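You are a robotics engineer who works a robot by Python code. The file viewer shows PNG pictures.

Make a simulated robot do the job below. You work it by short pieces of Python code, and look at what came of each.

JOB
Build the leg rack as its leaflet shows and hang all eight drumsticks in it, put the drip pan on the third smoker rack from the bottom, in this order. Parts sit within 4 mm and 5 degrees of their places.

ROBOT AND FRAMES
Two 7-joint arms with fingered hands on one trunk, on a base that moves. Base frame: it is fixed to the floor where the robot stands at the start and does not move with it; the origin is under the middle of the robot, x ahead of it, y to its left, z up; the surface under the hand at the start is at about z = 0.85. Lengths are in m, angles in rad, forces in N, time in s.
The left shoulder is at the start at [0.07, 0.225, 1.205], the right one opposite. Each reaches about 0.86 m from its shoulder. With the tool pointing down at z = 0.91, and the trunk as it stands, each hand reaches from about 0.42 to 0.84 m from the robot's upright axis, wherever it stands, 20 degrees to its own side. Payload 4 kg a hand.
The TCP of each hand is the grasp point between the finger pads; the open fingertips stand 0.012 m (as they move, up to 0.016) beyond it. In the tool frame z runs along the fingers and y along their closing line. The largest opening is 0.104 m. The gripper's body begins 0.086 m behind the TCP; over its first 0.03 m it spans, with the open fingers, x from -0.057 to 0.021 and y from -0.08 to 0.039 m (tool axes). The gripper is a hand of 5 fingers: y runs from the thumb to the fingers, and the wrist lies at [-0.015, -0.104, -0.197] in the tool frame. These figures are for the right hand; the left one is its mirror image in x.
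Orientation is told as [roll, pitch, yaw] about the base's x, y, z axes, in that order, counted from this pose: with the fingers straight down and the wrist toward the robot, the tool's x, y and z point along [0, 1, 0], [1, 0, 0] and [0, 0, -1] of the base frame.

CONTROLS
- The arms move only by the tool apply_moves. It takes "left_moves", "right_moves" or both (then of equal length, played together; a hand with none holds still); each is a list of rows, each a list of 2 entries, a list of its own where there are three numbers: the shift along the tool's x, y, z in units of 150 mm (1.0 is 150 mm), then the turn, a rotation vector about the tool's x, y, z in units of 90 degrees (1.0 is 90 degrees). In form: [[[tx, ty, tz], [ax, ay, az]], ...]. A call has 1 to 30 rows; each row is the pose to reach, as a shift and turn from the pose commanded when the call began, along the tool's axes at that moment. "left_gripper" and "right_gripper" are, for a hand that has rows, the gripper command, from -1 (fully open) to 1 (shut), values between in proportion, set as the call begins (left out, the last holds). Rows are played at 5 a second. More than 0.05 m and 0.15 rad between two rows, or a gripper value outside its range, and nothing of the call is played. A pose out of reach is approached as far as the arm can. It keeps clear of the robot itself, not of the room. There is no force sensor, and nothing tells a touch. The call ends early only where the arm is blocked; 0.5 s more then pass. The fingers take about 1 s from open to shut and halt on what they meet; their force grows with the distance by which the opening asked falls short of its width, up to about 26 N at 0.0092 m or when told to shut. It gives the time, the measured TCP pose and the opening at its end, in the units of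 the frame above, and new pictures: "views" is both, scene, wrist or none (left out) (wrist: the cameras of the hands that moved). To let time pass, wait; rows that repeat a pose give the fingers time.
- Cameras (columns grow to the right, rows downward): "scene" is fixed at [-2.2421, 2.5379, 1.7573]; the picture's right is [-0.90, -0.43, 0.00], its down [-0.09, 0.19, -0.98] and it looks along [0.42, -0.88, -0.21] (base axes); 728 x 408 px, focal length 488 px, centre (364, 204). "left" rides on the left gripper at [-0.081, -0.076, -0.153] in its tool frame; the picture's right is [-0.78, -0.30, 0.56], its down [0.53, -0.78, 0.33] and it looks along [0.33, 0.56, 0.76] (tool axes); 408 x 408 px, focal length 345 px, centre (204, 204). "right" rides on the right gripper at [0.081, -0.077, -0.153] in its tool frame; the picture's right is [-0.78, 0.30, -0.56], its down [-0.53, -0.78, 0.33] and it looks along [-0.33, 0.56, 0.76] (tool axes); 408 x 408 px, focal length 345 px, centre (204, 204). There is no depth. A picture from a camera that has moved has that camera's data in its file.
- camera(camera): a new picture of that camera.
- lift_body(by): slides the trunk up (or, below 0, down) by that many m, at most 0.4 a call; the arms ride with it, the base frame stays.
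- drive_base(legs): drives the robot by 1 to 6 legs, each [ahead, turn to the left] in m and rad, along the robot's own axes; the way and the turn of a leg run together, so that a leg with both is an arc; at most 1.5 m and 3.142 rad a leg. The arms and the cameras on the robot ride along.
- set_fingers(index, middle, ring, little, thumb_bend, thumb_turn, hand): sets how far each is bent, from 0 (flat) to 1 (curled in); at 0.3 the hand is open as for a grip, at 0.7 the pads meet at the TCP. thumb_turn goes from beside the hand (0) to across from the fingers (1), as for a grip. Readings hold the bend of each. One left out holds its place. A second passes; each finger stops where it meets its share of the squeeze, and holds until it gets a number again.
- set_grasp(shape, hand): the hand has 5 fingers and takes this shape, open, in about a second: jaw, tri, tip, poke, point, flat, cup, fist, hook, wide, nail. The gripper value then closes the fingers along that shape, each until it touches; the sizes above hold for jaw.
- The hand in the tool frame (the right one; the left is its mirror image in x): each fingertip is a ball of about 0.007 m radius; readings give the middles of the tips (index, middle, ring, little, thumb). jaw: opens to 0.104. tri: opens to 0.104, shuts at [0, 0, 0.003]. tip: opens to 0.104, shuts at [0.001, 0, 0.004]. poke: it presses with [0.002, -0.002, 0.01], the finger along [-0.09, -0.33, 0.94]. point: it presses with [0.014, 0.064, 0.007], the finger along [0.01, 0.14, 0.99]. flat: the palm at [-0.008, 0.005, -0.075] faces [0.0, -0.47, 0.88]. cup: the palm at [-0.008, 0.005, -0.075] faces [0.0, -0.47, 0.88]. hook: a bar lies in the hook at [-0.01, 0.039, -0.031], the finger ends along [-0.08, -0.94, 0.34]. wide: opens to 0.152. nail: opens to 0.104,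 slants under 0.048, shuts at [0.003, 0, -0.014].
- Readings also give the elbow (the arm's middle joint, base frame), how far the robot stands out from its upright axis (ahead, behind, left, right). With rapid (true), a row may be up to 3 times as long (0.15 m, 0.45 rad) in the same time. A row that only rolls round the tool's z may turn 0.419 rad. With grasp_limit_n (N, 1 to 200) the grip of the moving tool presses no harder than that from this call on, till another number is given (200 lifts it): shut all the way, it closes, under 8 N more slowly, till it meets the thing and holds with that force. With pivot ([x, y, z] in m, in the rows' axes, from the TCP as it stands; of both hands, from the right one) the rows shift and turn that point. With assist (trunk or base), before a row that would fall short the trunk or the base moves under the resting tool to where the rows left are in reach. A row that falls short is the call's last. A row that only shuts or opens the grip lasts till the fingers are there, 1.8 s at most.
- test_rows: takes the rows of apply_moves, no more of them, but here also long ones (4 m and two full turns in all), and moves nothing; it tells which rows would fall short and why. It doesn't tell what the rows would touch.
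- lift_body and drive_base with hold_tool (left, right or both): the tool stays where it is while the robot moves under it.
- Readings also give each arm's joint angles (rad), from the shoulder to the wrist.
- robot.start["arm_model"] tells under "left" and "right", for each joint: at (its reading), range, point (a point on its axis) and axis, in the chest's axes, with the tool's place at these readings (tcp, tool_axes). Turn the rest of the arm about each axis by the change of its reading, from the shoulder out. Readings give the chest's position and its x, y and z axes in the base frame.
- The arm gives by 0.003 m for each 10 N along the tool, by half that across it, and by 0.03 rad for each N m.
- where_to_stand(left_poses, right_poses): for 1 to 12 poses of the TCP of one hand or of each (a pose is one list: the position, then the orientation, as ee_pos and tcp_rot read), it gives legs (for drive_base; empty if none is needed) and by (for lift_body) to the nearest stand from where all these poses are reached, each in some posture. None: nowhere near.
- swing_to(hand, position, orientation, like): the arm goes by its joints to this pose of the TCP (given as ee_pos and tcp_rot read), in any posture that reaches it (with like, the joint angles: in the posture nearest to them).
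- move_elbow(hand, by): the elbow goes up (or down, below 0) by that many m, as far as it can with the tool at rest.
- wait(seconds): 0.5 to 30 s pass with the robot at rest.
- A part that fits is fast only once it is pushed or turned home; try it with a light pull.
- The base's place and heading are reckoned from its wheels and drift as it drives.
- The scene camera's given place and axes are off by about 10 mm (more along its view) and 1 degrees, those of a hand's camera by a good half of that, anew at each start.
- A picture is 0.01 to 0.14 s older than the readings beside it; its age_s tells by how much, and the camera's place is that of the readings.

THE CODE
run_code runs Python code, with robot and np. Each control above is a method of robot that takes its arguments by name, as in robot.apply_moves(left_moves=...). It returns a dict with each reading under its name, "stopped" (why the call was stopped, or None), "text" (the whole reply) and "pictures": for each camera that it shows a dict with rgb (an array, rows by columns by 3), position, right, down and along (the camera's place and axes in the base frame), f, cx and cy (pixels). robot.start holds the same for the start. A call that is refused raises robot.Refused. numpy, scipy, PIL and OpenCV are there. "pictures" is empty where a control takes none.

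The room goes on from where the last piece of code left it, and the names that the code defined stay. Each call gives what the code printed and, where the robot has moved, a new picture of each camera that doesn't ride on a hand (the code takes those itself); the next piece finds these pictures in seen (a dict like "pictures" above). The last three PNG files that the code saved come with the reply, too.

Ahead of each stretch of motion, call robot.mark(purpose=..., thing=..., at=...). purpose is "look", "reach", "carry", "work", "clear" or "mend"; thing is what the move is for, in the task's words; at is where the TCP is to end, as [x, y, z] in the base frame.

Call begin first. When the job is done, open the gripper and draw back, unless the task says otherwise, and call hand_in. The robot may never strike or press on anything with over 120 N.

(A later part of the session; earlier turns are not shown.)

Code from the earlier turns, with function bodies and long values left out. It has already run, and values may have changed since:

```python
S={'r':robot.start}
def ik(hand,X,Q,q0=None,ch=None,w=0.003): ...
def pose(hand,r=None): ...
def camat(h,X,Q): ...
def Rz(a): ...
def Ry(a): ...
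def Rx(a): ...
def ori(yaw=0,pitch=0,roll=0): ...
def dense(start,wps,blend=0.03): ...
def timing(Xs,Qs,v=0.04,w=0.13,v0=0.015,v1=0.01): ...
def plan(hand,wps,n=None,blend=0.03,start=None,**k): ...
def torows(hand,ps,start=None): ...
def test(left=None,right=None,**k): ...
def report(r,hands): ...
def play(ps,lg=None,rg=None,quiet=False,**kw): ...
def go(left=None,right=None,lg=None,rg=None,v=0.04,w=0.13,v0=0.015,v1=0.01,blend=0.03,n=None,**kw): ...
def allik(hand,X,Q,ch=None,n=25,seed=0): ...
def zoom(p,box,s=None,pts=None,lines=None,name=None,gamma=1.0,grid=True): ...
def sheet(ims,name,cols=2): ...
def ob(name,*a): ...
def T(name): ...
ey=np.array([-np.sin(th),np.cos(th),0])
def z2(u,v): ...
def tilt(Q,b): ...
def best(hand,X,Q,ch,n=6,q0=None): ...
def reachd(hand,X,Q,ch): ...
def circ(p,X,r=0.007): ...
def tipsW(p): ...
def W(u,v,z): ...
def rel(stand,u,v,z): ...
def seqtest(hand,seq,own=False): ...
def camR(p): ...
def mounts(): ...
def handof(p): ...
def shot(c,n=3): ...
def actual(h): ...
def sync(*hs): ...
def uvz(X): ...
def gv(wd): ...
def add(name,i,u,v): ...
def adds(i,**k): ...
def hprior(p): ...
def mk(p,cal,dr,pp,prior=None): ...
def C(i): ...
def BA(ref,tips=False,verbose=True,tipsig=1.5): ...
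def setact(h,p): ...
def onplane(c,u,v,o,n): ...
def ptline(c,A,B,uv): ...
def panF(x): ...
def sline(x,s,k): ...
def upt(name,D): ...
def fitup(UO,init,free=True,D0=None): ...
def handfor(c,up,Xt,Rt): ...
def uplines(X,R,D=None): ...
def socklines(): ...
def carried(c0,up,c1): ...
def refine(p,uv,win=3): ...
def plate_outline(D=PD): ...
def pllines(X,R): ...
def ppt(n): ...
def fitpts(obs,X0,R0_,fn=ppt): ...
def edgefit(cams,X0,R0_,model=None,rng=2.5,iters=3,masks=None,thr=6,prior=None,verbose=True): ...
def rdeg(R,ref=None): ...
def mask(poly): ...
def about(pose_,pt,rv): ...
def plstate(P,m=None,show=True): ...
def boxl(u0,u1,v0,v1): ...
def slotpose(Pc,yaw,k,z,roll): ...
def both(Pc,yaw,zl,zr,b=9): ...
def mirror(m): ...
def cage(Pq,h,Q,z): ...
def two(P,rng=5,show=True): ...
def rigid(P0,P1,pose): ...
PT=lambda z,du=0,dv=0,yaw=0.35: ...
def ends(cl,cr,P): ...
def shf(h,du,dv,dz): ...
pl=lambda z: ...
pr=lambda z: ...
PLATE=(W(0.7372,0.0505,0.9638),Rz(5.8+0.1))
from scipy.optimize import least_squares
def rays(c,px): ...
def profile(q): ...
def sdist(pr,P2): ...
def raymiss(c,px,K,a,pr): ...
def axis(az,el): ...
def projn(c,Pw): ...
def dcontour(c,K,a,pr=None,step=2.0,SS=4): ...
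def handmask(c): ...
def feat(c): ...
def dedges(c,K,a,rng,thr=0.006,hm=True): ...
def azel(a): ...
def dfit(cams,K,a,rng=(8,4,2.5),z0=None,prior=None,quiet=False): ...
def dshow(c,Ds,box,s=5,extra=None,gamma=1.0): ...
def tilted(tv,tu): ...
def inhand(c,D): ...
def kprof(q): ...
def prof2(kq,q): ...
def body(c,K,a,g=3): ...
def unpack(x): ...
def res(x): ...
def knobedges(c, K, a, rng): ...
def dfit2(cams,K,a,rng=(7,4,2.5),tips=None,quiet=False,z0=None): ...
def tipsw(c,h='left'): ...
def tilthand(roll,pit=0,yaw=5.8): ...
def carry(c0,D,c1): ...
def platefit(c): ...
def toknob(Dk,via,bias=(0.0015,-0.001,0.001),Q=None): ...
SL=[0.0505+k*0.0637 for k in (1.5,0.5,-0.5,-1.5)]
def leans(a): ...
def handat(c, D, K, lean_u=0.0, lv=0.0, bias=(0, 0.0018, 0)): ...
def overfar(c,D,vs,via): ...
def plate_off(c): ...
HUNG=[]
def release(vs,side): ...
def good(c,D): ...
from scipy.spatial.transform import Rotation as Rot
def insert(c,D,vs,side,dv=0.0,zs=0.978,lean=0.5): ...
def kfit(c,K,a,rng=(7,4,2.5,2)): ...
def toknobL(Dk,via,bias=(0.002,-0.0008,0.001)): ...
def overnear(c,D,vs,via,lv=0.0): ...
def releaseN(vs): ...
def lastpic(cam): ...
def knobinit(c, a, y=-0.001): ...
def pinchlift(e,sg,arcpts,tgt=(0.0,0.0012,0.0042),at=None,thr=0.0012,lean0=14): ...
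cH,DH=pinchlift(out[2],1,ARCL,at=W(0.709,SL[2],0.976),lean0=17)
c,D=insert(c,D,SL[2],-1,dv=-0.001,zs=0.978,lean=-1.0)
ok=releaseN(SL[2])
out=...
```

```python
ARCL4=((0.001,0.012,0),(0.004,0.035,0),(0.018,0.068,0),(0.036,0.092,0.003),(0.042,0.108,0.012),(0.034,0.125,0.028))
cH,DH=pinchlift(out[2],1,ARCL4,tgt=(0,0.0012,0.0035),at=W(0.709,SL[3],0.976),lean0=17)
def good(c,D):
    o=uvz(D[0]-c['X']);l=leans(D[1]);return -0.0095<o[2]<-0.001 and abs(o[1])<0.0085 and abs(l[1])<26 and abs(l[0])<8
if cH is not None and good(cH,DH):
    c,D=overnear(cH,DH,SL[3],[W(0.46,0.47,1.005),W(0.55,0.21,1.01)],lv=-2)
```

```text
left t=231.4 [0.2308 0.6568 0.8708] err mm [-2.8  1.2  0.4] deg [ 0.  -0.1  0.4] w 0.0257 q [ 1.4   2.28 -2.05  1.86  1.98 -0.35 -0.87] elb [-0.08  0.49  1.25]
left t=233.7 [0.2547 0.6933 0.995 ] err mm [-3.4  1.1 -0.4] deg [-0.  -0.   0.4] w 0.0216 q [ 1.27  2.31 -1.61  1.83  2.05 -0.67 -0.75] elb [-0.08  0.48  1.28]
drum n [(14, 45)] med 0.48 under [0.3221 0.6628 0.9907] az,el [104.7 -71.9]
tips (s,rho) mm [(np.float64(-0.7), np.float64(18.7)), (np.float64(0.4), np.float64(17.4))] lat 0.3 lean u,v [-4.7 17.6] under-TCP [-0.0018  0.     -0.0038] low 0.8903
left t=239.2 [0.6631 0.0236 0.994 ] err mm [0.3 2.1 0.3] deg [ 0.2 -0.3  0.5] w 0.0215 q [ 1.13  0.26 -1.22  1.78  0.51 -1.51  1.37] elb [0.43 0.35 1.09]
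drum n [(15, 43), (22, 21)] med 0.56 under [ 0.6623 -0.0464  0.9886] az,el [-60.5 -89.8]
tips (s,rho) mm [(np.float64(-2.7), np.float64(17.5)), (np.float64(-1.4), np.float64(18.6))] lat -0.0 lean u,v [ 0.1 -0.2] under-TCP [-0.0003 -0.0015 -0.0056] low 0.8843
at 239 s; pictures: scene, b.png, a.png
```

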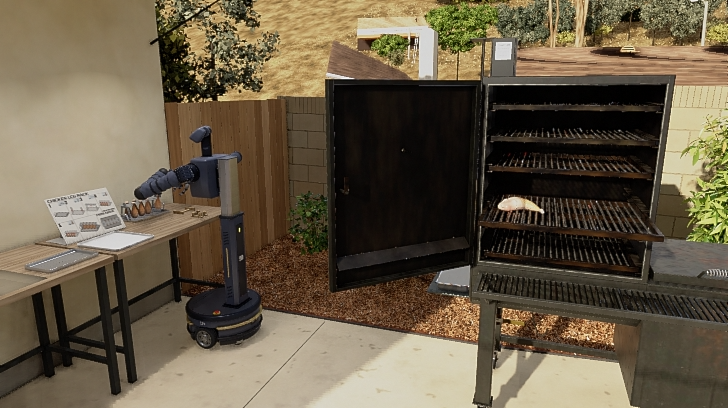

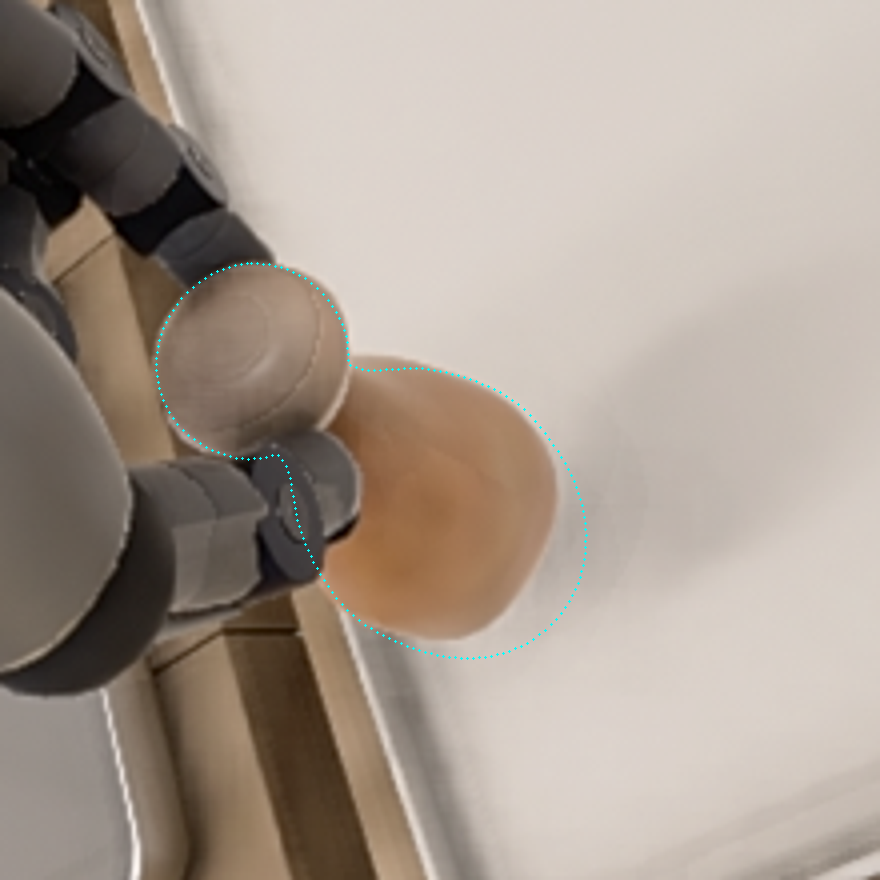

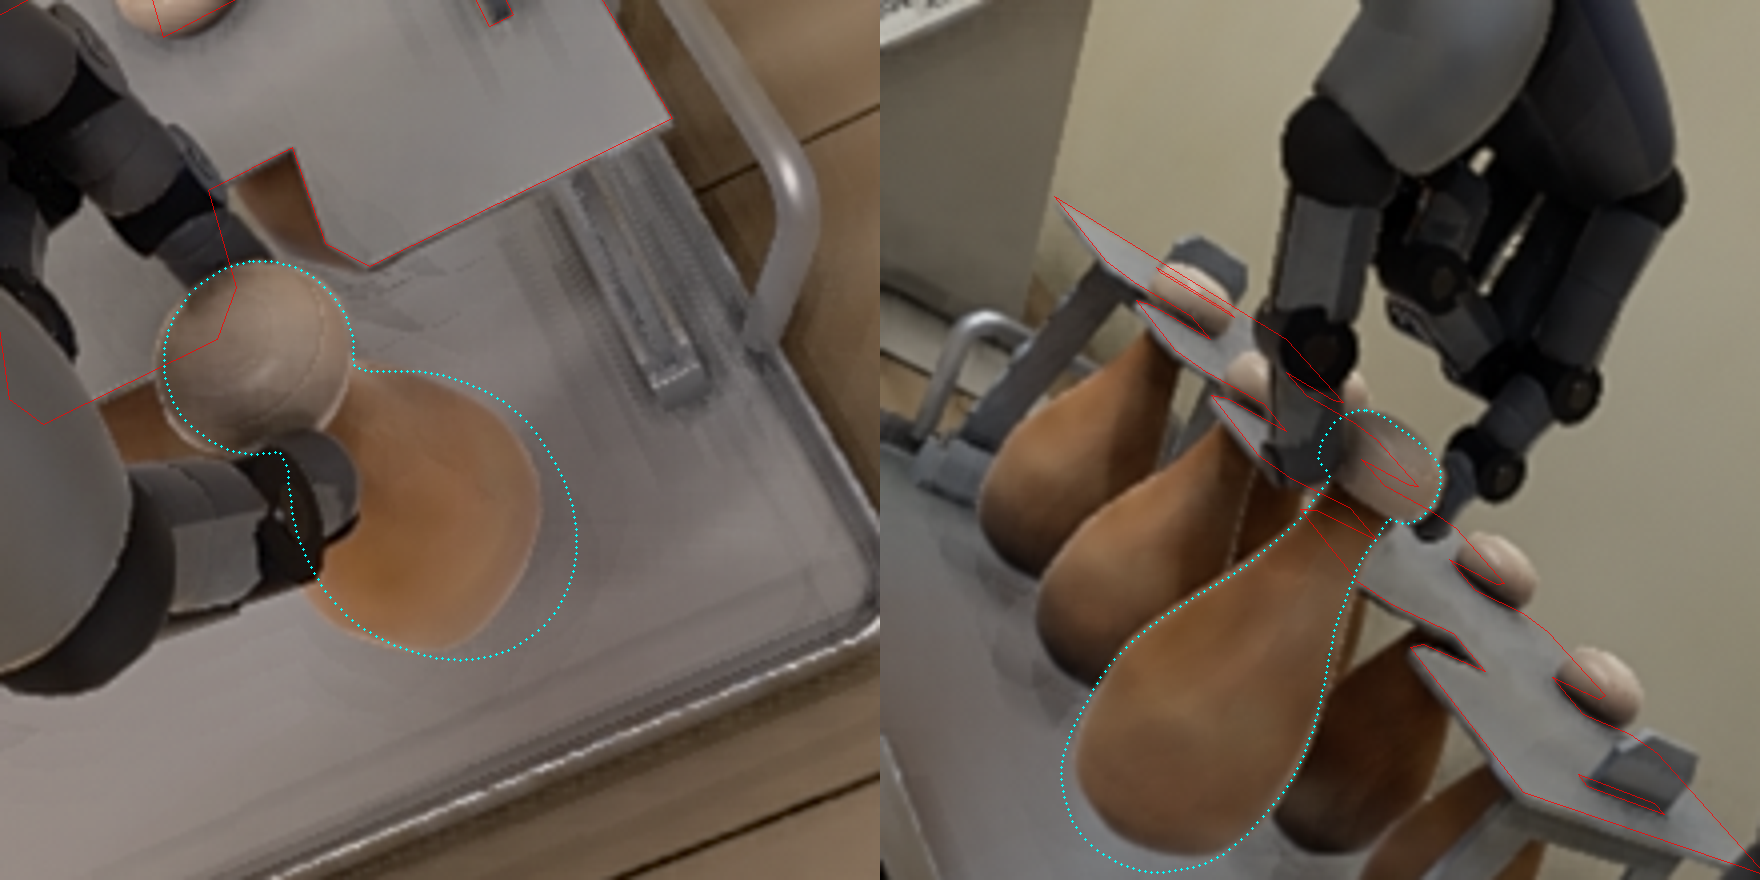

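```python
c,D=insert(c,(D[0],tilted(3,0)),SL[3],-1,dv=-0.0012,zs=0.978,lean=-1.0)
```

```text
left t=240.7 [0.7094 0.029  0.9763] err mm [-0.4  2.3 -0.2] deg [-0.  -0.1  0. ] w 0.0215 q [ 1.12  0.26 -1.21  1.62  0.52 -1.32  1.31] elb [0.43 0.35 1.09]
knob rel. plate [-0.028  -0.0967  0.007 ] slot -0.0956 [array([ 0.7267, -0.0459,  0.9737]), array([ 0.6906, -0.0463,  0.972 ])]
at 241 s; pictures: scene, a.png
```

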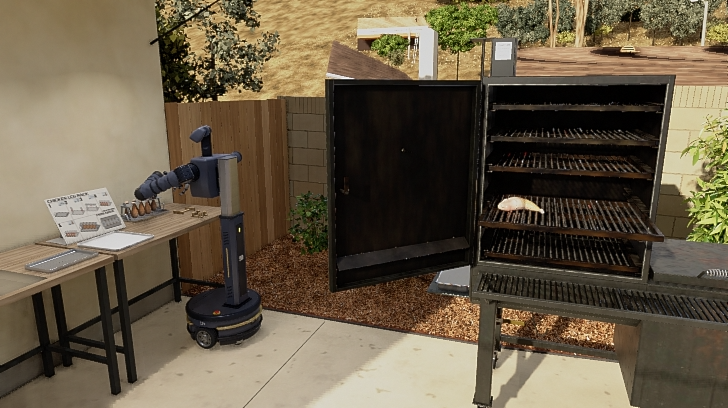

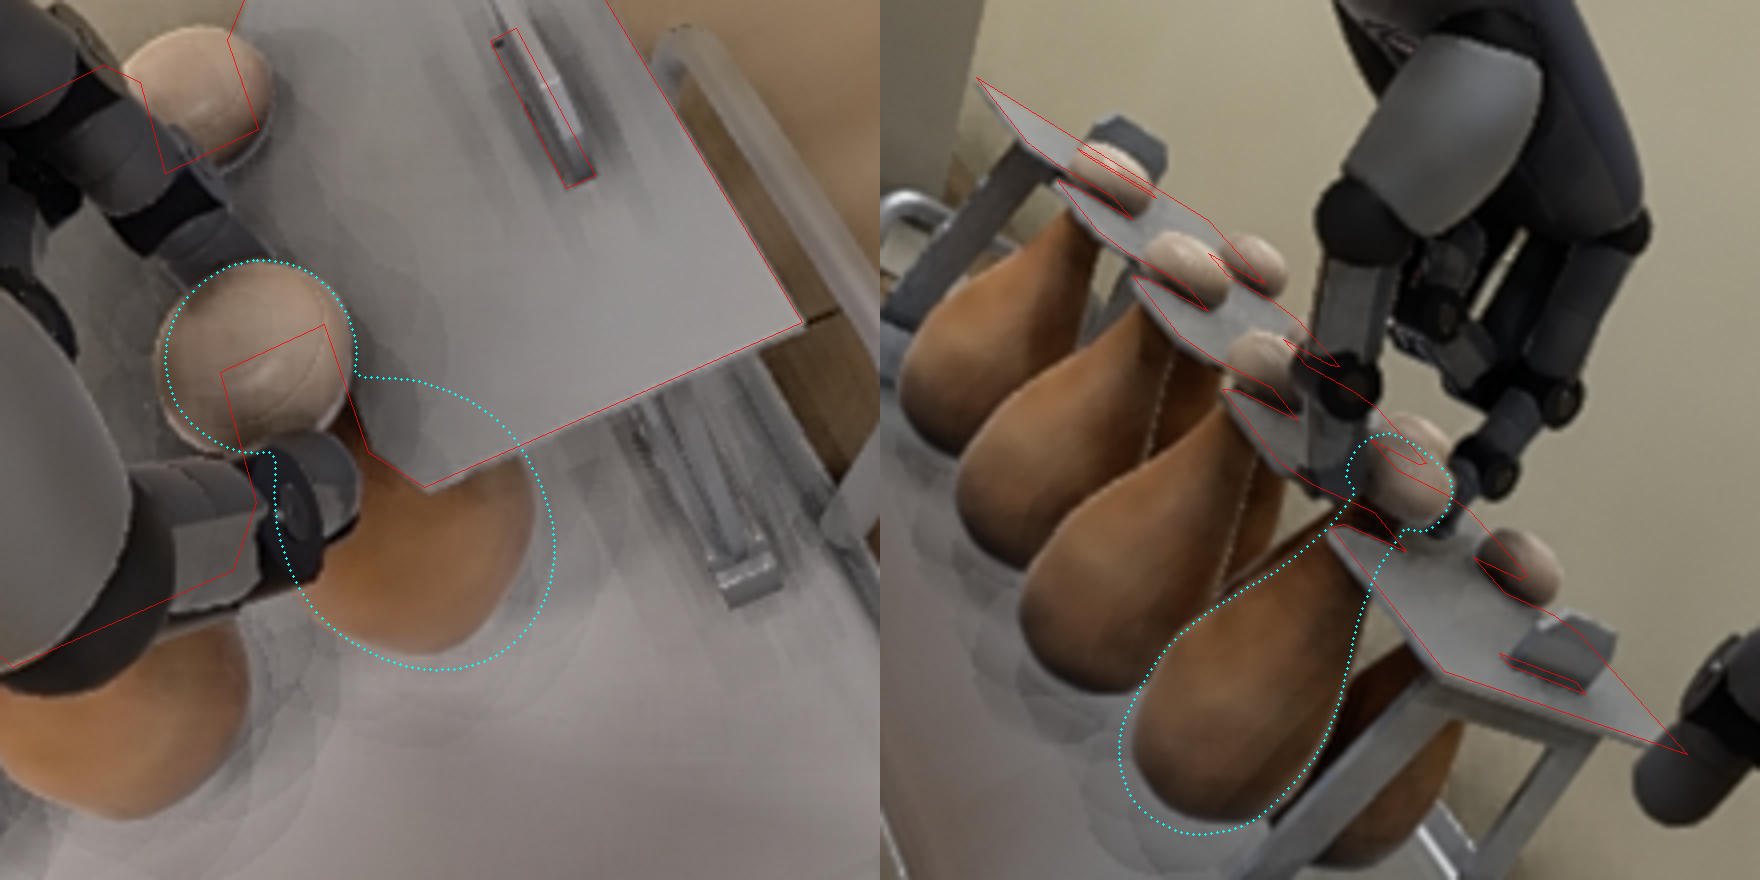

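```python
ok=releaseN(SL[3])
cl=lastpic('left');cr=lastpic('right')
sheet([zoom(cl,(0,0,408,408),2,grid=False),zoom(cr,(0,0,408,408),2,grid=False)],'a.png',2)
print(cl['id'],cr['id'],[np.round(uvz(k-PLATE[0]),4).tolist() for k in HUNG])
```

```text
left t=242.2 [0.7018 0.0284 1.0127] err mm [-0.   2.5  0.2] deg [-0.  -0.2  0.1] w 0.0368 q [ 1.16  0.26 -1.17  1.67  0.56 -1.4   1.3 ] elb [0.44 0.35 1.1 ]
knob n 68 med 0.88 [ 0.7079 -0.045   0.9638]
hung at (rel. plate) [-0.0293 -0.0955  0.    ]
149 150 [[0.029, 0.0301, 0.0], [0.028, -0.0327, 0.0], [0.0266, -0.0969, 0.0], [-0.0293, 0.0962, 0.0], [-0.0283, 0.0305, 0.0], [-0.0295, -0.0308, 0.0], [-0.0293, -0.0955, 0.0]]
at 242 s; pictures: scene, b.png, a.png
```

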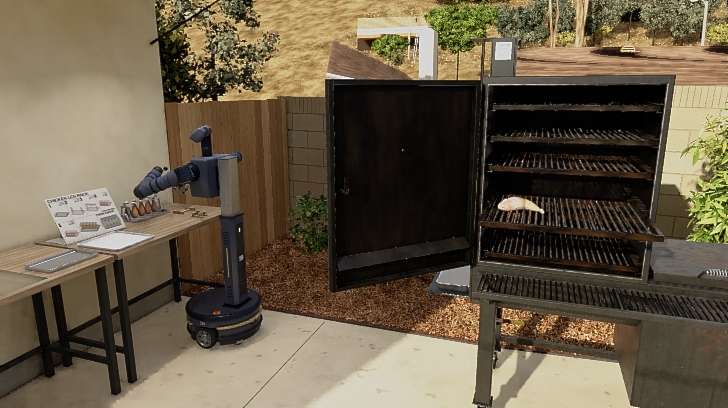

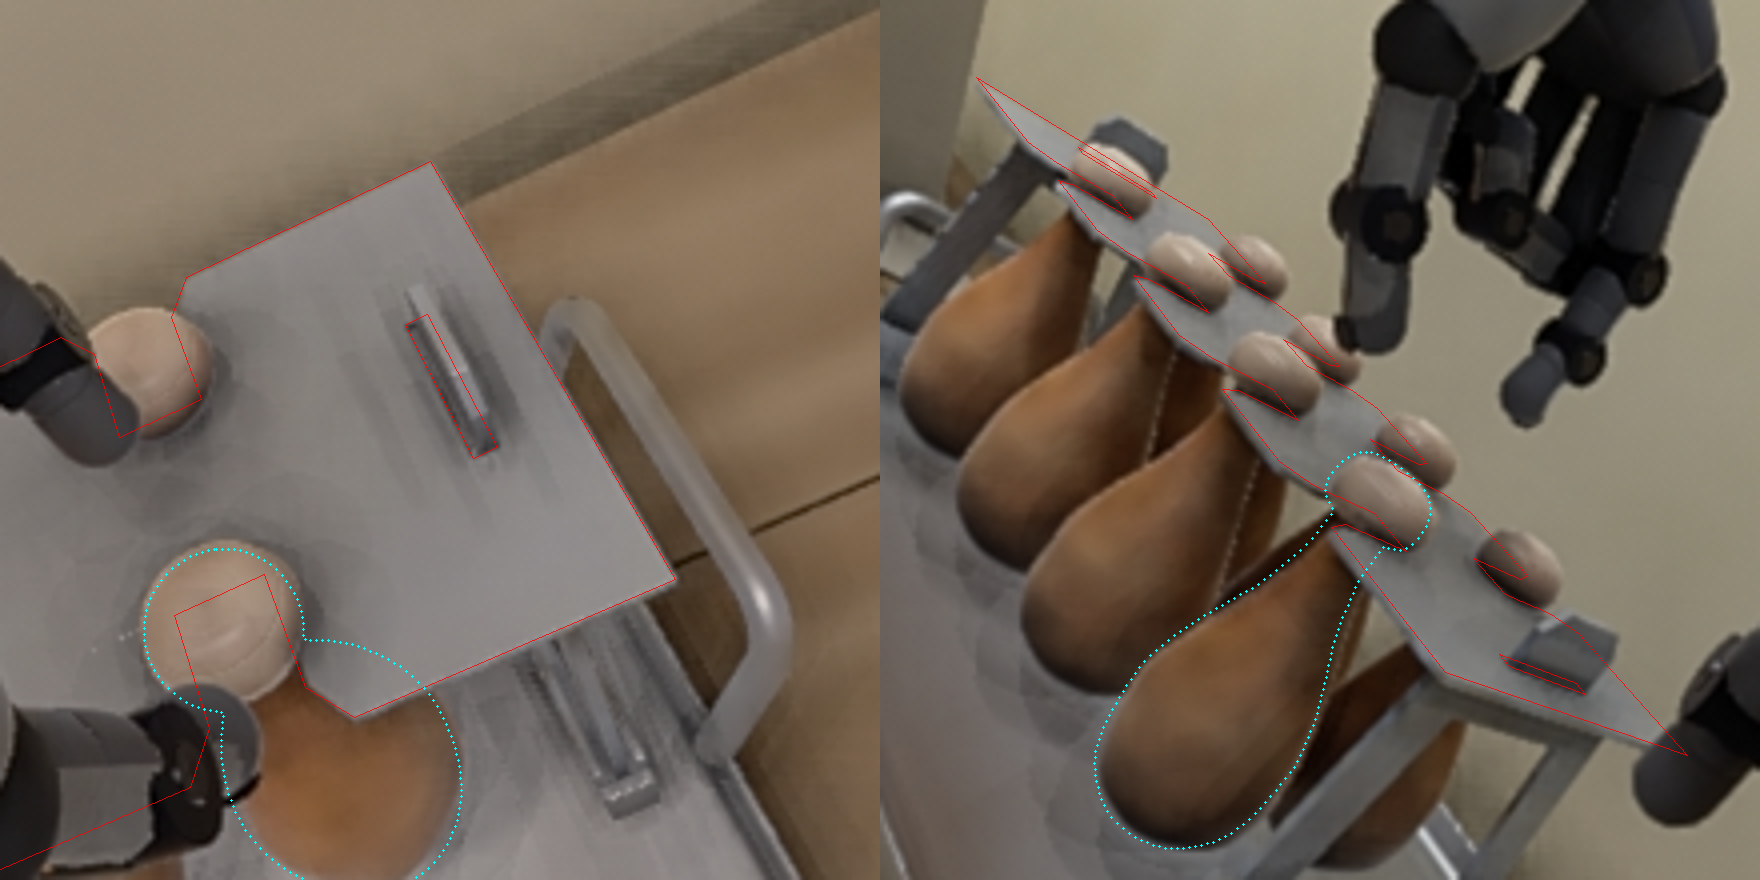

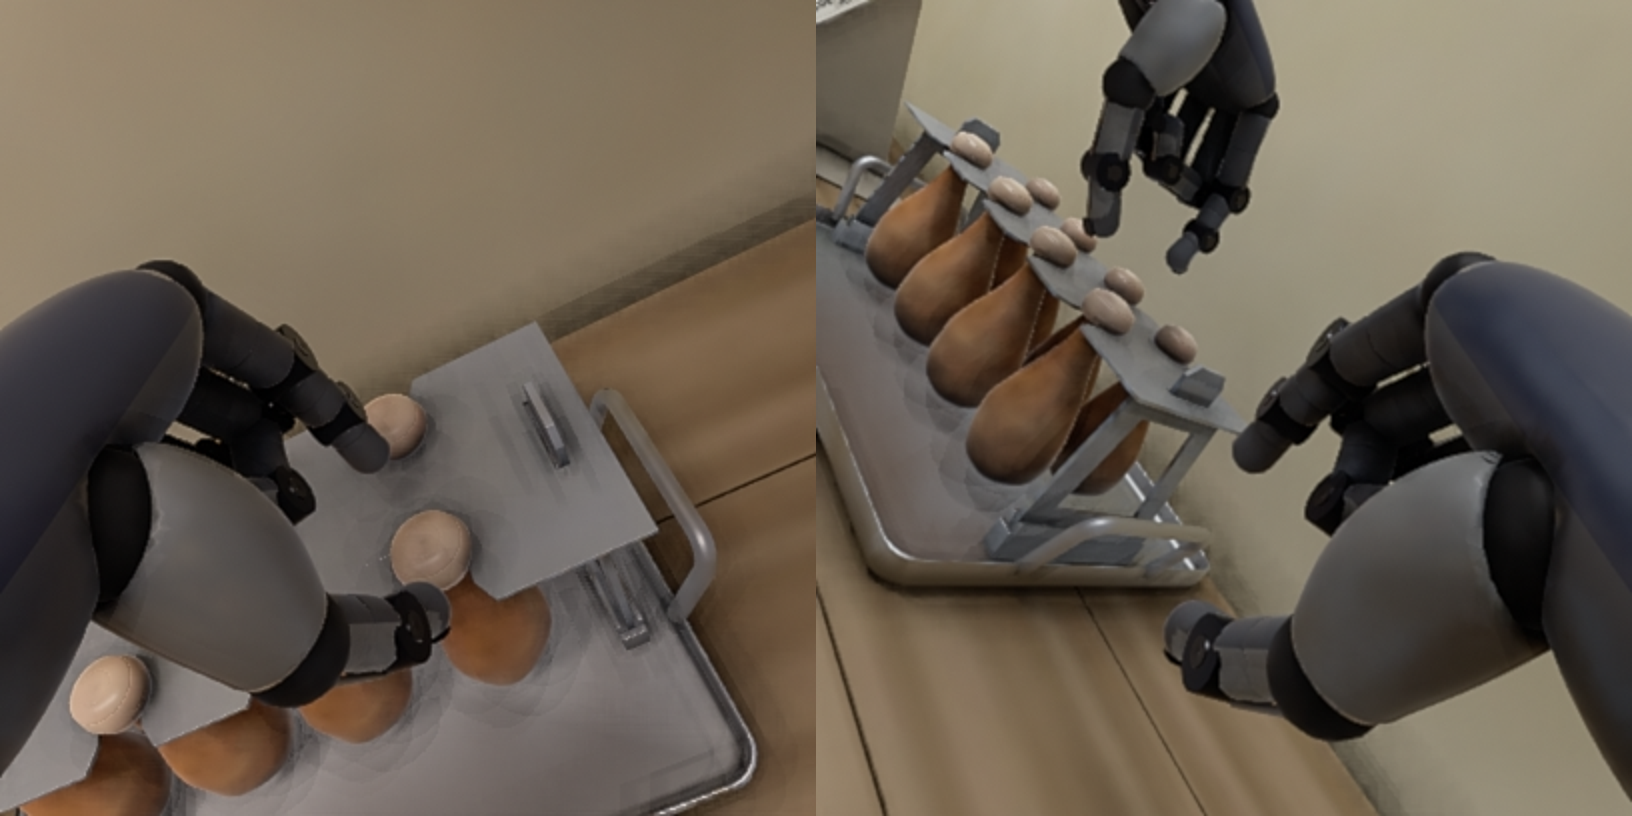

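```python
ims=[robot.camera(camera='scene')['pictures']['scene'] for _ in range(6)]
SC=dict(ims[0]);SC['rgb']=np.mean([i['rgb'].astype(float) for i in ims],0).round().astype(np.uint8)
for k in('position','right','down','along'):SC[k]=np.array(SC[k],float)
print({k:v for k,v in SC.items() if k!='rgb'})
zoom(SC,(460,60,700,300),7,name='a.png',gamma=0.55)
zoom(SC,(310,60,728,408),4,name='b.png',gamma=0.55)
zoom(SC,(0,110,290,408),5,name='c.png',gamma=0.8)
```

```text
{'position': array([-2.2421,  2.5379,  1.7573]), 'right': array([-0.9009, -0.434 ,  0.    ]), 'down': array([-0.093 ,  0.193 , -0.9768]), 'along': array([ 0.424 , -0.88  , -0.2142]), 'f': 488.5, 'cx': 364.0, 'cy': 204.0, 'age_s': 0.101}
at 242 s; pictures: a.png, b.png, c.png
```

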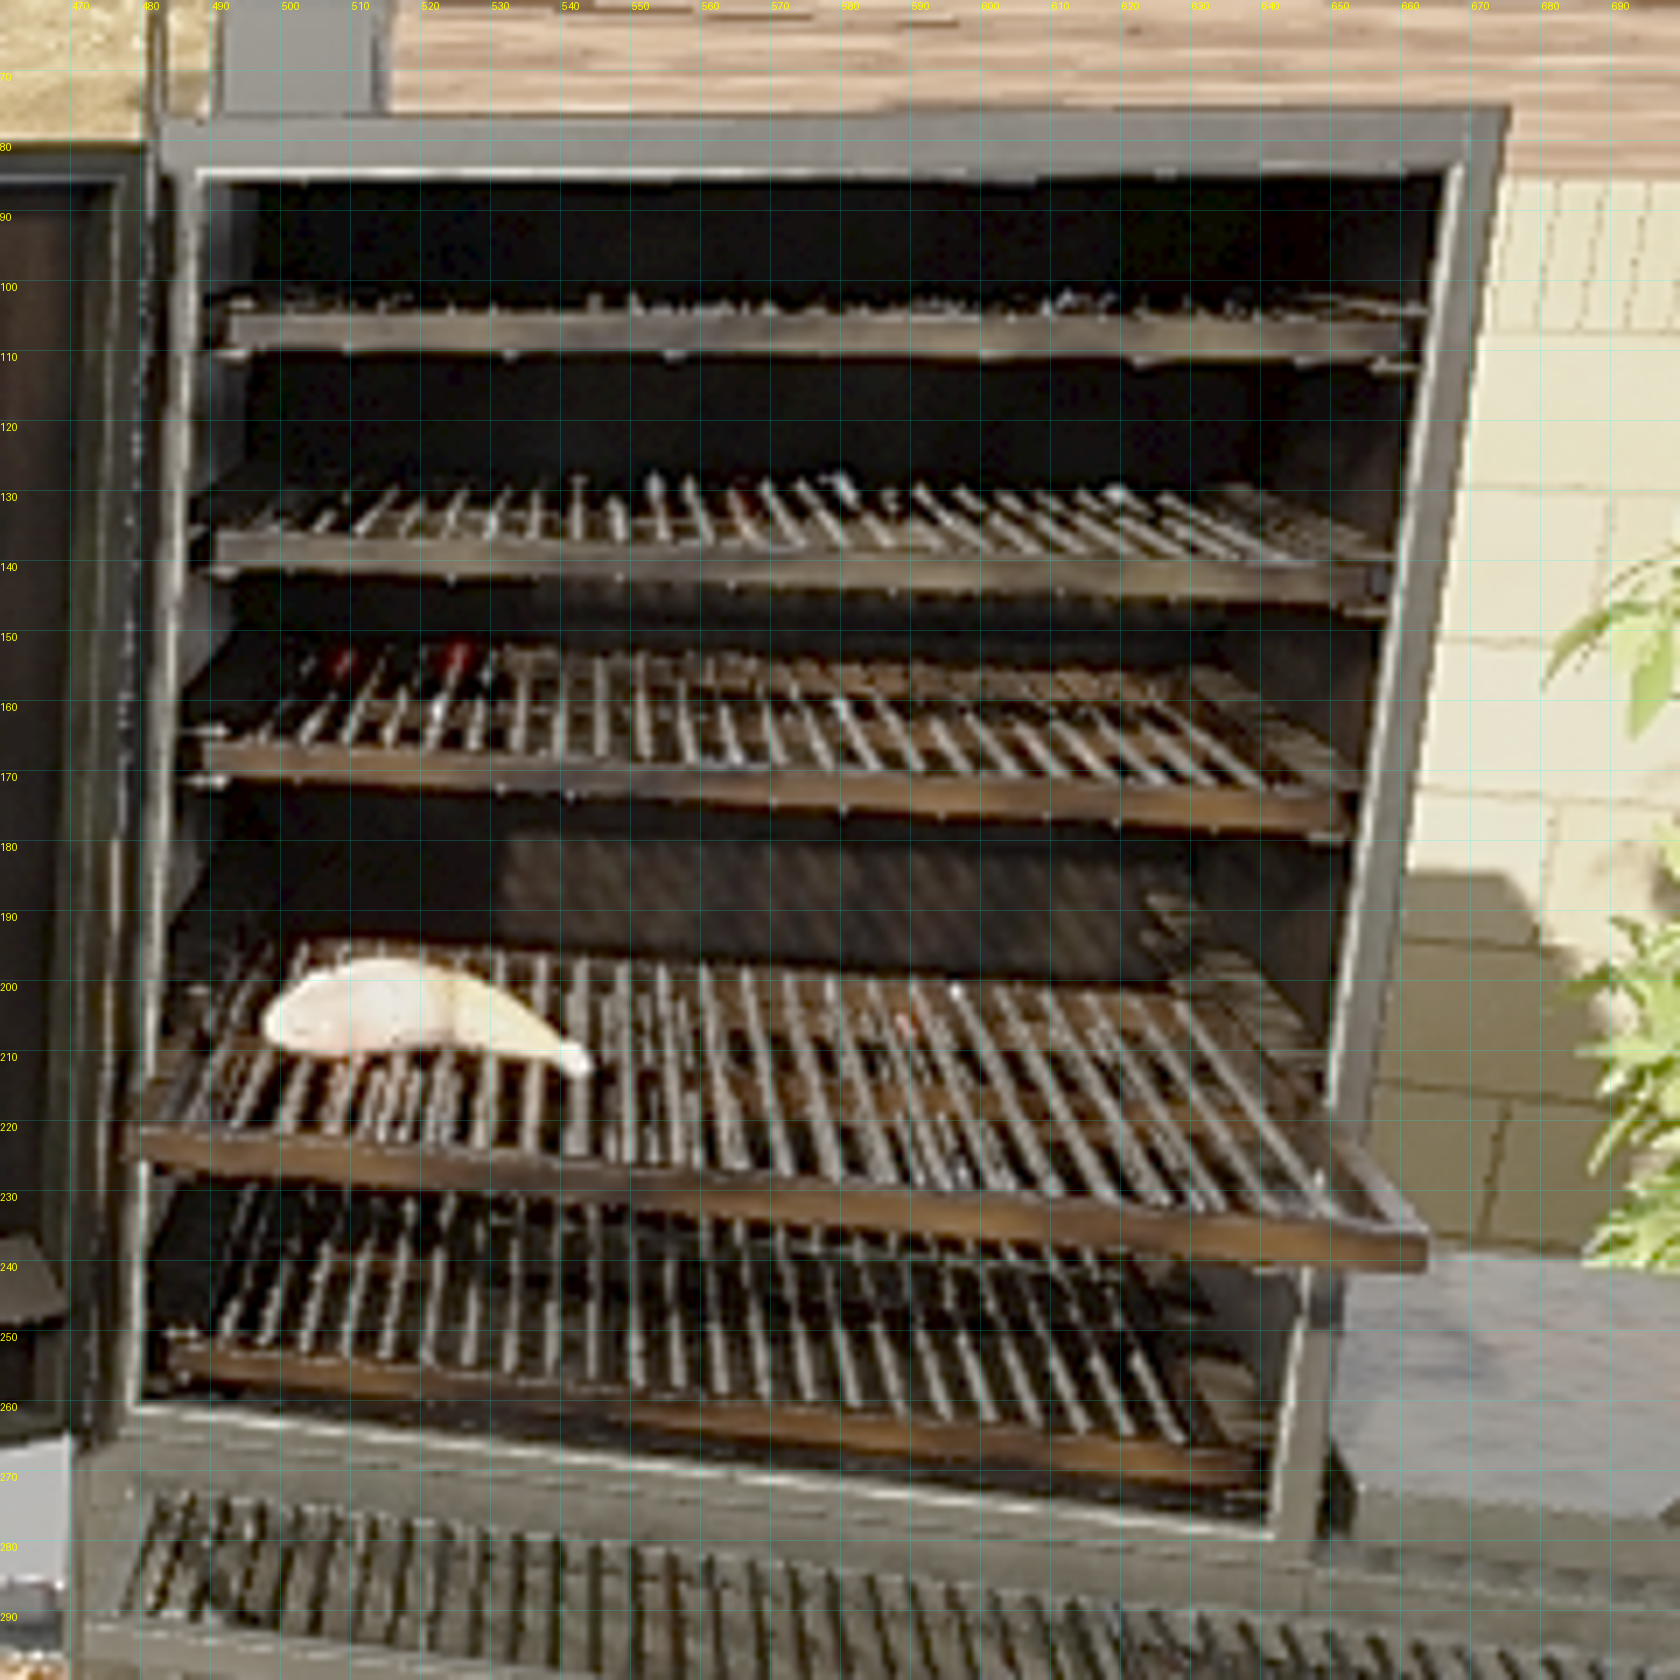

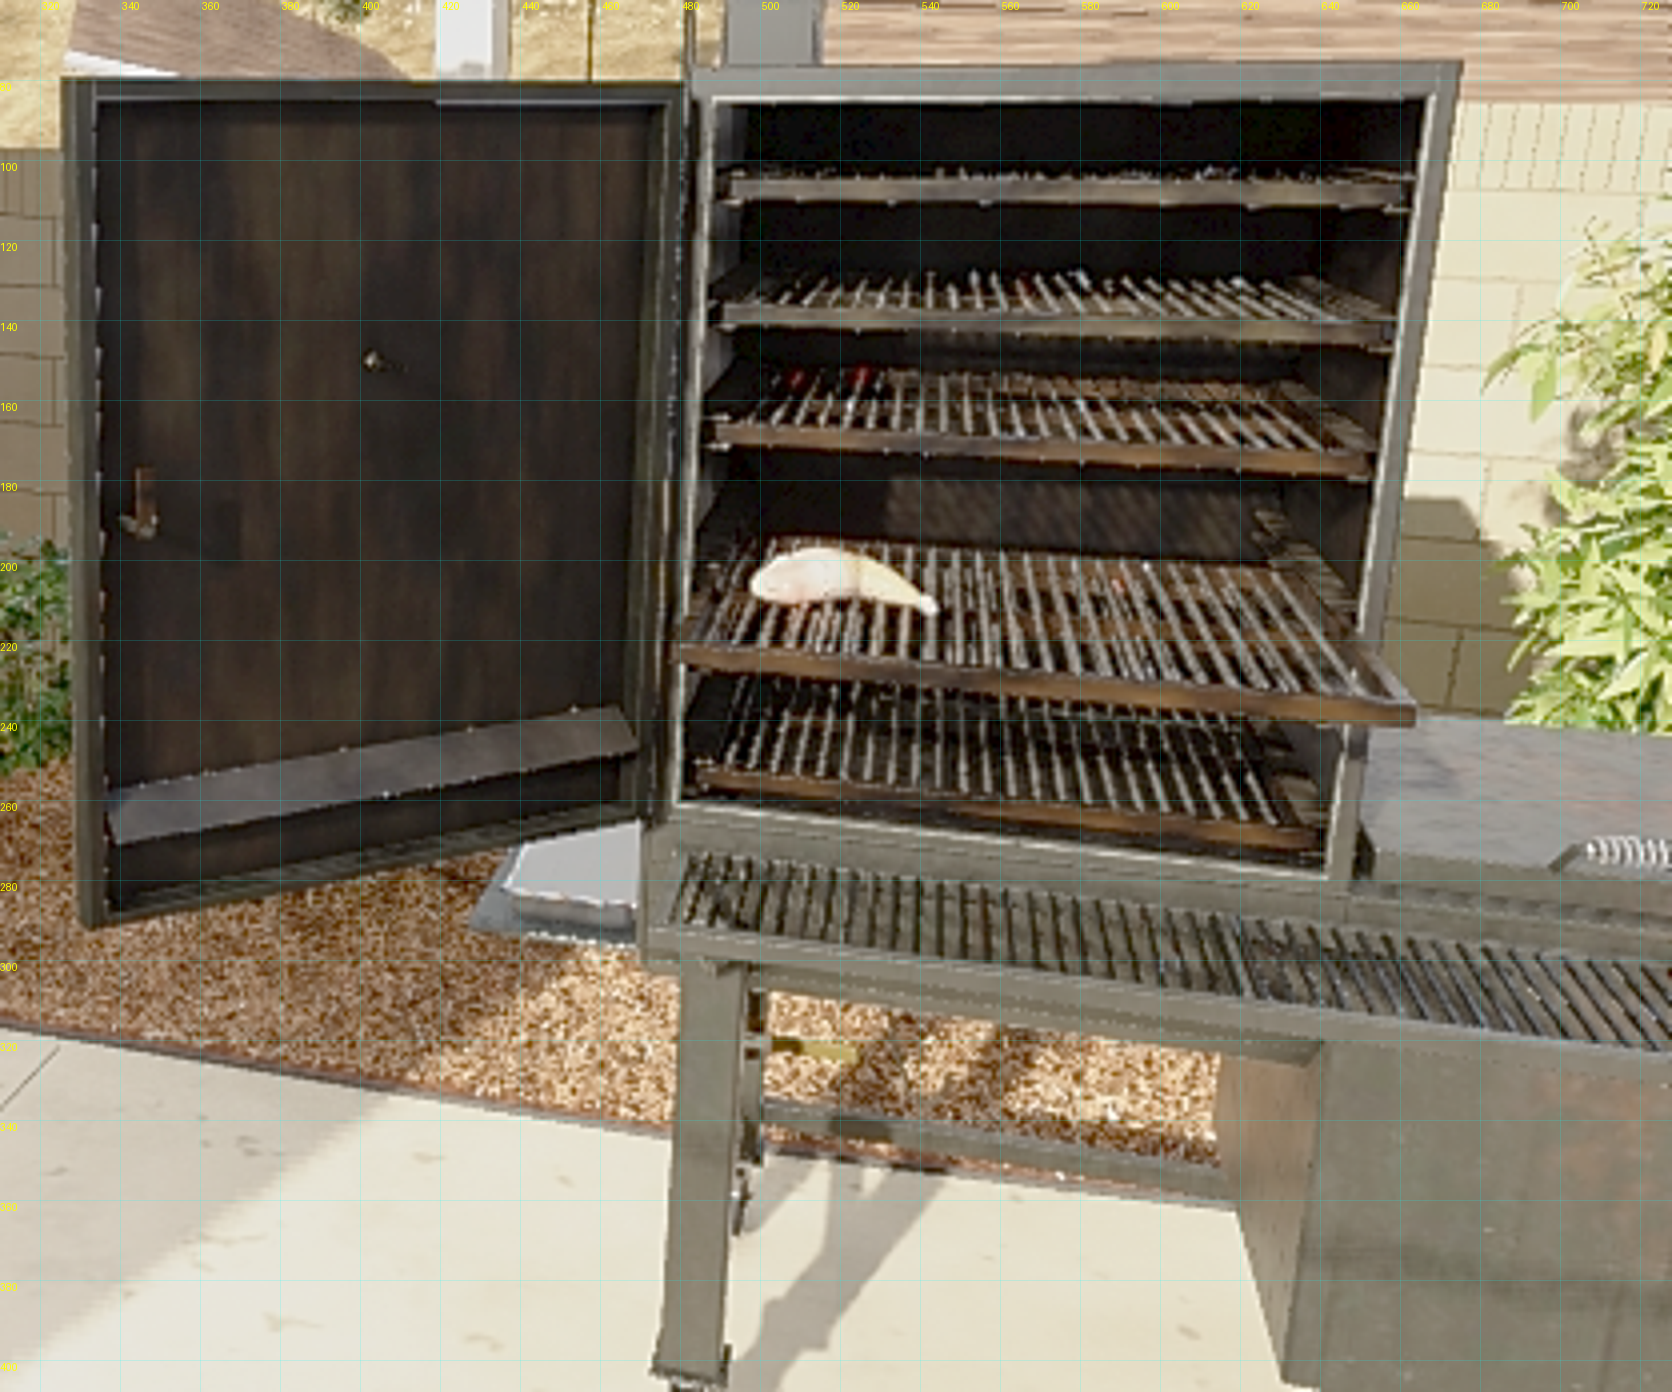

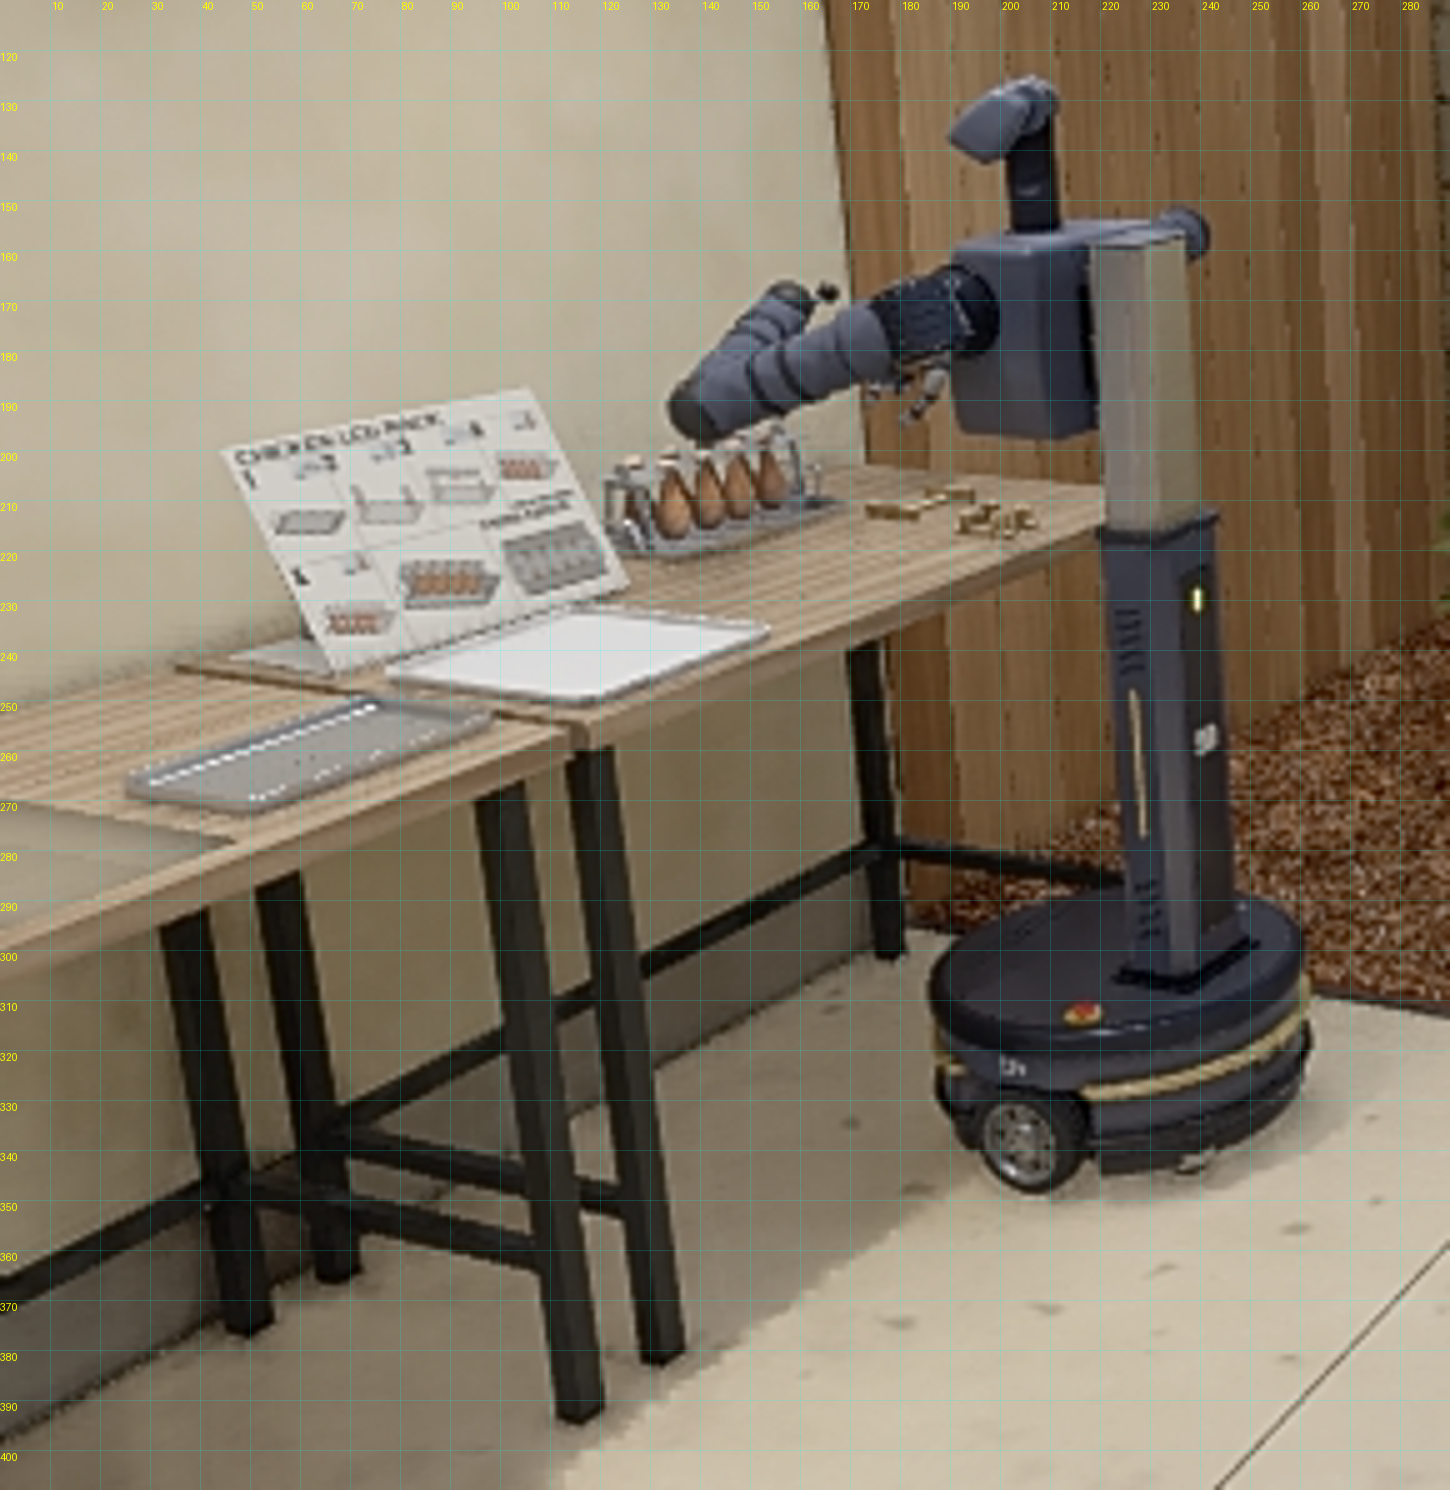

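```python
pts=[(W(0.633,0.756,0.853),(66.5,245.3),1),(W(0.601,0.337,0.853),(126,227.5),1),(W(0.709,0.146,0.888),(135,212.6),1),(W(0.709,0.082,0.888),(141.7,210.8),1),(W(0.709,0.019,0.888),(148,208.9),1),(W(0.709,-0.045,0.888),(154.2,207.2),1),
 (cl['position'],(165.5,168.4),0.7),(np.array(S['r']['left_elbow']),(139.5,191.5),0.5),(W(0.868,-0.374,0.85),(173,203),0.3),(W(0.483,-0.092,0.862),(183.7,212.8),0.7),(W(0.573,-0.092,0.862),(173.3,211.7),0.7)]
verts=[((325.6,80),(329.6,290)),((675.5,76),(652.3,248)),((164.6,110),(173,200)),((113,263),(128,381)),((94.5,271),(111,392)),((480.2,302),(475.3,398)),((488,84),(479,260))]
def sc(x):
    c=dict(SC);R=Rot.from_rotvec(np.radians(x[:3])).as_matrix()
    for k in('right','down','along'):c[k]=R@SC[k]
    c['position']=SC['position']+x[3:6]*0.01;return c
def res(x):
    c=sc(x);o=[(projn(c,P_)[0]-p)*w for P_,p,w in pts]
    for a,b in verts:
        d=rays(c,np.array([a,b],float));n=np.cross(d[0],d[1]);n/=np.linalg.norm(n)
        o.append([n[2]*np.linalg.norm(np.subtract(a,b))*1.0])
    o.append(x[:3]/1.5);o.append(x[3:]*0.7)
    return np.concatenate(o)
f=least_squares(res,np.zeros(6));print(np.round(f.x,2),np.round(f.fun,1))
SC2=sc(f.x)
def onzc(c,px,z):
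    d=rays(c,np.array(px,float))[0];return c['position']+d*(z-c['position'][2])/d[2]
print('rear caster',onzc(SC2,(494,368),0),'front leg bottom',[onzc(SC2,(482,404),z) for z in (0.08,0.12)])
print('wheel',onzc(SC2,(206,348),0),'table foot',uvz(onzc(SC2,(132,382),0)))
print('patio edge',onzc(SC2,(310,317),0),onzc(SC2,(478,344),0),onzc(SC2,(618,361),0))
for z in (1.05,1.1,1.15,1.2):
    a=onzc(SC2,(478.3,221),z);b=onzc(SC2,(664,236.5),z);print(z,np.round(a,3),np.round(b,3),round(np.linalg.norm(a-b),3),round(np.degrees(np.arctan2(*(a-b)[[1,0]])),1))
```

```text
[ 1.02  0.25  0.02 -0.03 -0.05 -0.4 ] [-0.3 -0.6 -0.  -0.8 -0.3  1.  -0.2  0.7 -0.   0.6  0.2  0.3  0.5  0.7  0.9 -0.4 -1.3 -0.5 -0.  -0.7  0.4 -0.6  0.5 -0.7  0.3  0.3  0.4 -0.4 -0.4
  0.7  0.2  0.  -0.  -0.  -0.3]
rear caster [-1.7694 -0.3489  0.    ] front leg bottom [array([-1.8026,  0.1648,  0.08  ]), array([-1.8131,  0.2215,  0.12  ])]
wheel [0.0825 0.255  0.    ] table foot [0.2801 0.7339 0.    ]
patio edge [-0.3202 -0.4562  0.    ] [-1.6076 -0.606   0.    ] [-2.4875 -0.7809  0.    ]
1.05 [-1.69  -0.023  1.05 ] [-2.563 -0.119  1.05 ] 0.878 6.3
1.1 [-1.73   0.159  1.1  ] [-2.541  0.07   1.1  ] 0.816 6.3
1.15 [-1.769  0.341  1.15 ] [-2.518  0.259  1.15 ] 0.753 6.3
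1.2 [-1.808  0.523  1.2  ] [-2.495  0.448  1.2  ] 0.691 6.3
at 242 s; pictures: none, as the robot has not moved
```

```python
def onv(c,px,v):
    d=rays(c,np.array(px,float))[0];return c['position']+d*(v-c['position']@ey)/(d@ey)
print('cam',uvz(SC2['position']))
for v0 in (0.30,0.38,0.46):
    print('--- front plane v',v0)
    for n,px in [('top L',(482.5,77)),('top R',(675.5,75)),('open BL',(479,260.5)),('open BR',(642,279.5)),('hinge top',(480,80.5)),('hinge bot',(470.5,266))]:
        print(n,np.round(uvz(onv(SC2,px,v0)),3))
    R=[uvz(onv(SC2,px,v0-0.02)) for px in [(493,105),(490.5,136),(489,166),(484.5,252.5)]]
    RR=[uvz(onv(SC2,px,v0-0.02)) for px in [(661,105.5),(657,140.5),(652,173),(638,267.5)]]
    print('racks L',np.round(R,3).tolist(),'R',np.round(RR,3).tolist())
    z3=R[3][2]+(R[2][2]-R[3][2])*2/3
    a=uvz(onzc(SC2,(478.3,221),z3));b=uvz(onzc(SC2,(664,236.5),z3));print('z3',round(z3,3),'front',np.round(a,3),np.round(b,3))
    print('chicken',[np.round(uvz(onzc(SC2,px,z3)),3).tolist() for px in [(498,208),(507,210.5),(544,214)]])
    zt=uvz(onv(SC2,(480,80.5),v0))[2];zb=uvz(onv(SC2,(470.5,266),v0))[2]
    print('door free edge',np.round(uvz(onzc(SC2,(331,291.5),zb)),3))
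    zs=uvz(onv(SC2,(483,272),v0))[2];print('shelf z',round(zs,3),np.round(uvz(onzc(SC2,(471,292),zs)),3),np.round(uvz(onzc(SC2,(728,322),zs)),3))
    print('leg bottom',np.round(uvz(onv(SC2,(482,404),v0)),3),'firebox',np.round(uvz(onv(SC2,(631,404),v0+0.0)),3))
```

```text
cam [-1.9745  2.751   1.7533]
--- front plane v 0.3
top L [-1.686  0.3    1.8  ]
top R [-2.483  0.3    1.8  ]
open BL [-1.715  0.3    0.88 ]
open BR [-2.463  0.3    0.877]
hinge top [-1.675  0.3    1.784]
hinge bot [-1.673  0.3    0.845]
racks L [[-1.74, 0.28, 1.669], [-1.736, 0.28, 1.52], [-1.737, 0.28, 1.372], [-1.739, 0.28, 0.92]] R [[-2.449, 0.28, 1.673], [-2.451, 0.28, 1.522], [-2.449, 0.28, 1.376], [-2.444, 0.28, 0.927]]
z3 1.222 front [-1.755  0.783  1.222] [-2.419  0.777  1.222]
chicken [[-1.811, 0.529, 1.222], [-1.852, 0.564, 1.222], [-2.007, 0.575, 1.222]]
door free edge [-1.118  0.844  0.845]
shelf z 0.82 [-1.716  0.578  0.82 ] [-2.742  0.534  0.82 ]
leg bottom [-1.773  0.3    0.048] firebox [-2.489  0.3    0.221]
--- front plane v 0.38
top L [-1.695  0.38   1.799]
top R [-2.467  0.38   1.799]
open BL [-1.724  0.38   0.909]
open BR [-2.447  0.38   0.905]
hinge top [-1.685  0.38   1.783]
hinge bot [-1.683  0.38   0.875]
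racks L [[-1.747, 0.36, 1.672], [-1.744, 0.36, 1.528], [-1.745, 0.36, 1.385], [-1.746, 0.36, 0.947]] R [[-2.433, 0.36, 1.676], [-2.436, 0.36, 1.529], [-2.434, 0.36, 1.389], [-2.429, 0.36, 0.953]]
z3 1.239 front [-1.762  0.847  1.239] [-2.405  0.841  1.239]
chicken [[-1.816, 0.601, 1.239], [-1.856, 0.635, 1.239], [-2.006, 0.646, 1.239]]
door free edge [-1.146  0.906  0.875]
shelf z 0.851 [-1.724  0.649  0.851] [-2.717  0.607  0.851]
leg bottom [-1.78   0.38   0.104] firebox [-2.472  0.38   0.271]
--- front plane v 0.46
top L [-1.704  0.46   1.797]
top R [-2.45   0.46   1.797]
open BL [-1.732  0.46   0.937]
open BR [-2.431  0.46   0.934]
hinge top [-1.694  0.46   1.782]
hinge bot [-1.693  0.46   0.904]
racks L [[-1.755, 0.44, 1.675], [-1.751, 0.44, 1.536], [-1.752, 0.44, 1.397], [-1.754, 0.44, 0.974]] R [[-2.418, 0.44, 1.678], [-2.421, 0.44, 1.537], [-2.418, 0.44, 1.401], [-2.413, 0.44, 0.98]]
z3 1.256 front [-1.769  0.91   1.256] [-2.39   0.905  1.256]
chicken [[-1.821, 0.673, 1.256], [-1.86, 0.705, 1.256], [-2.005, 0.716, 1.256]]
door free edge [-1.174  0.968  0.904]
shelf z 0.881 [-1.733  0.72   0.881] [-2.692  0.679  0.881]
leg bottom [-1.786  0.46   0.159] firebox [-2.455  0.46   0.321]
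at 242 s; pictures: none, as the robot has not moved
```

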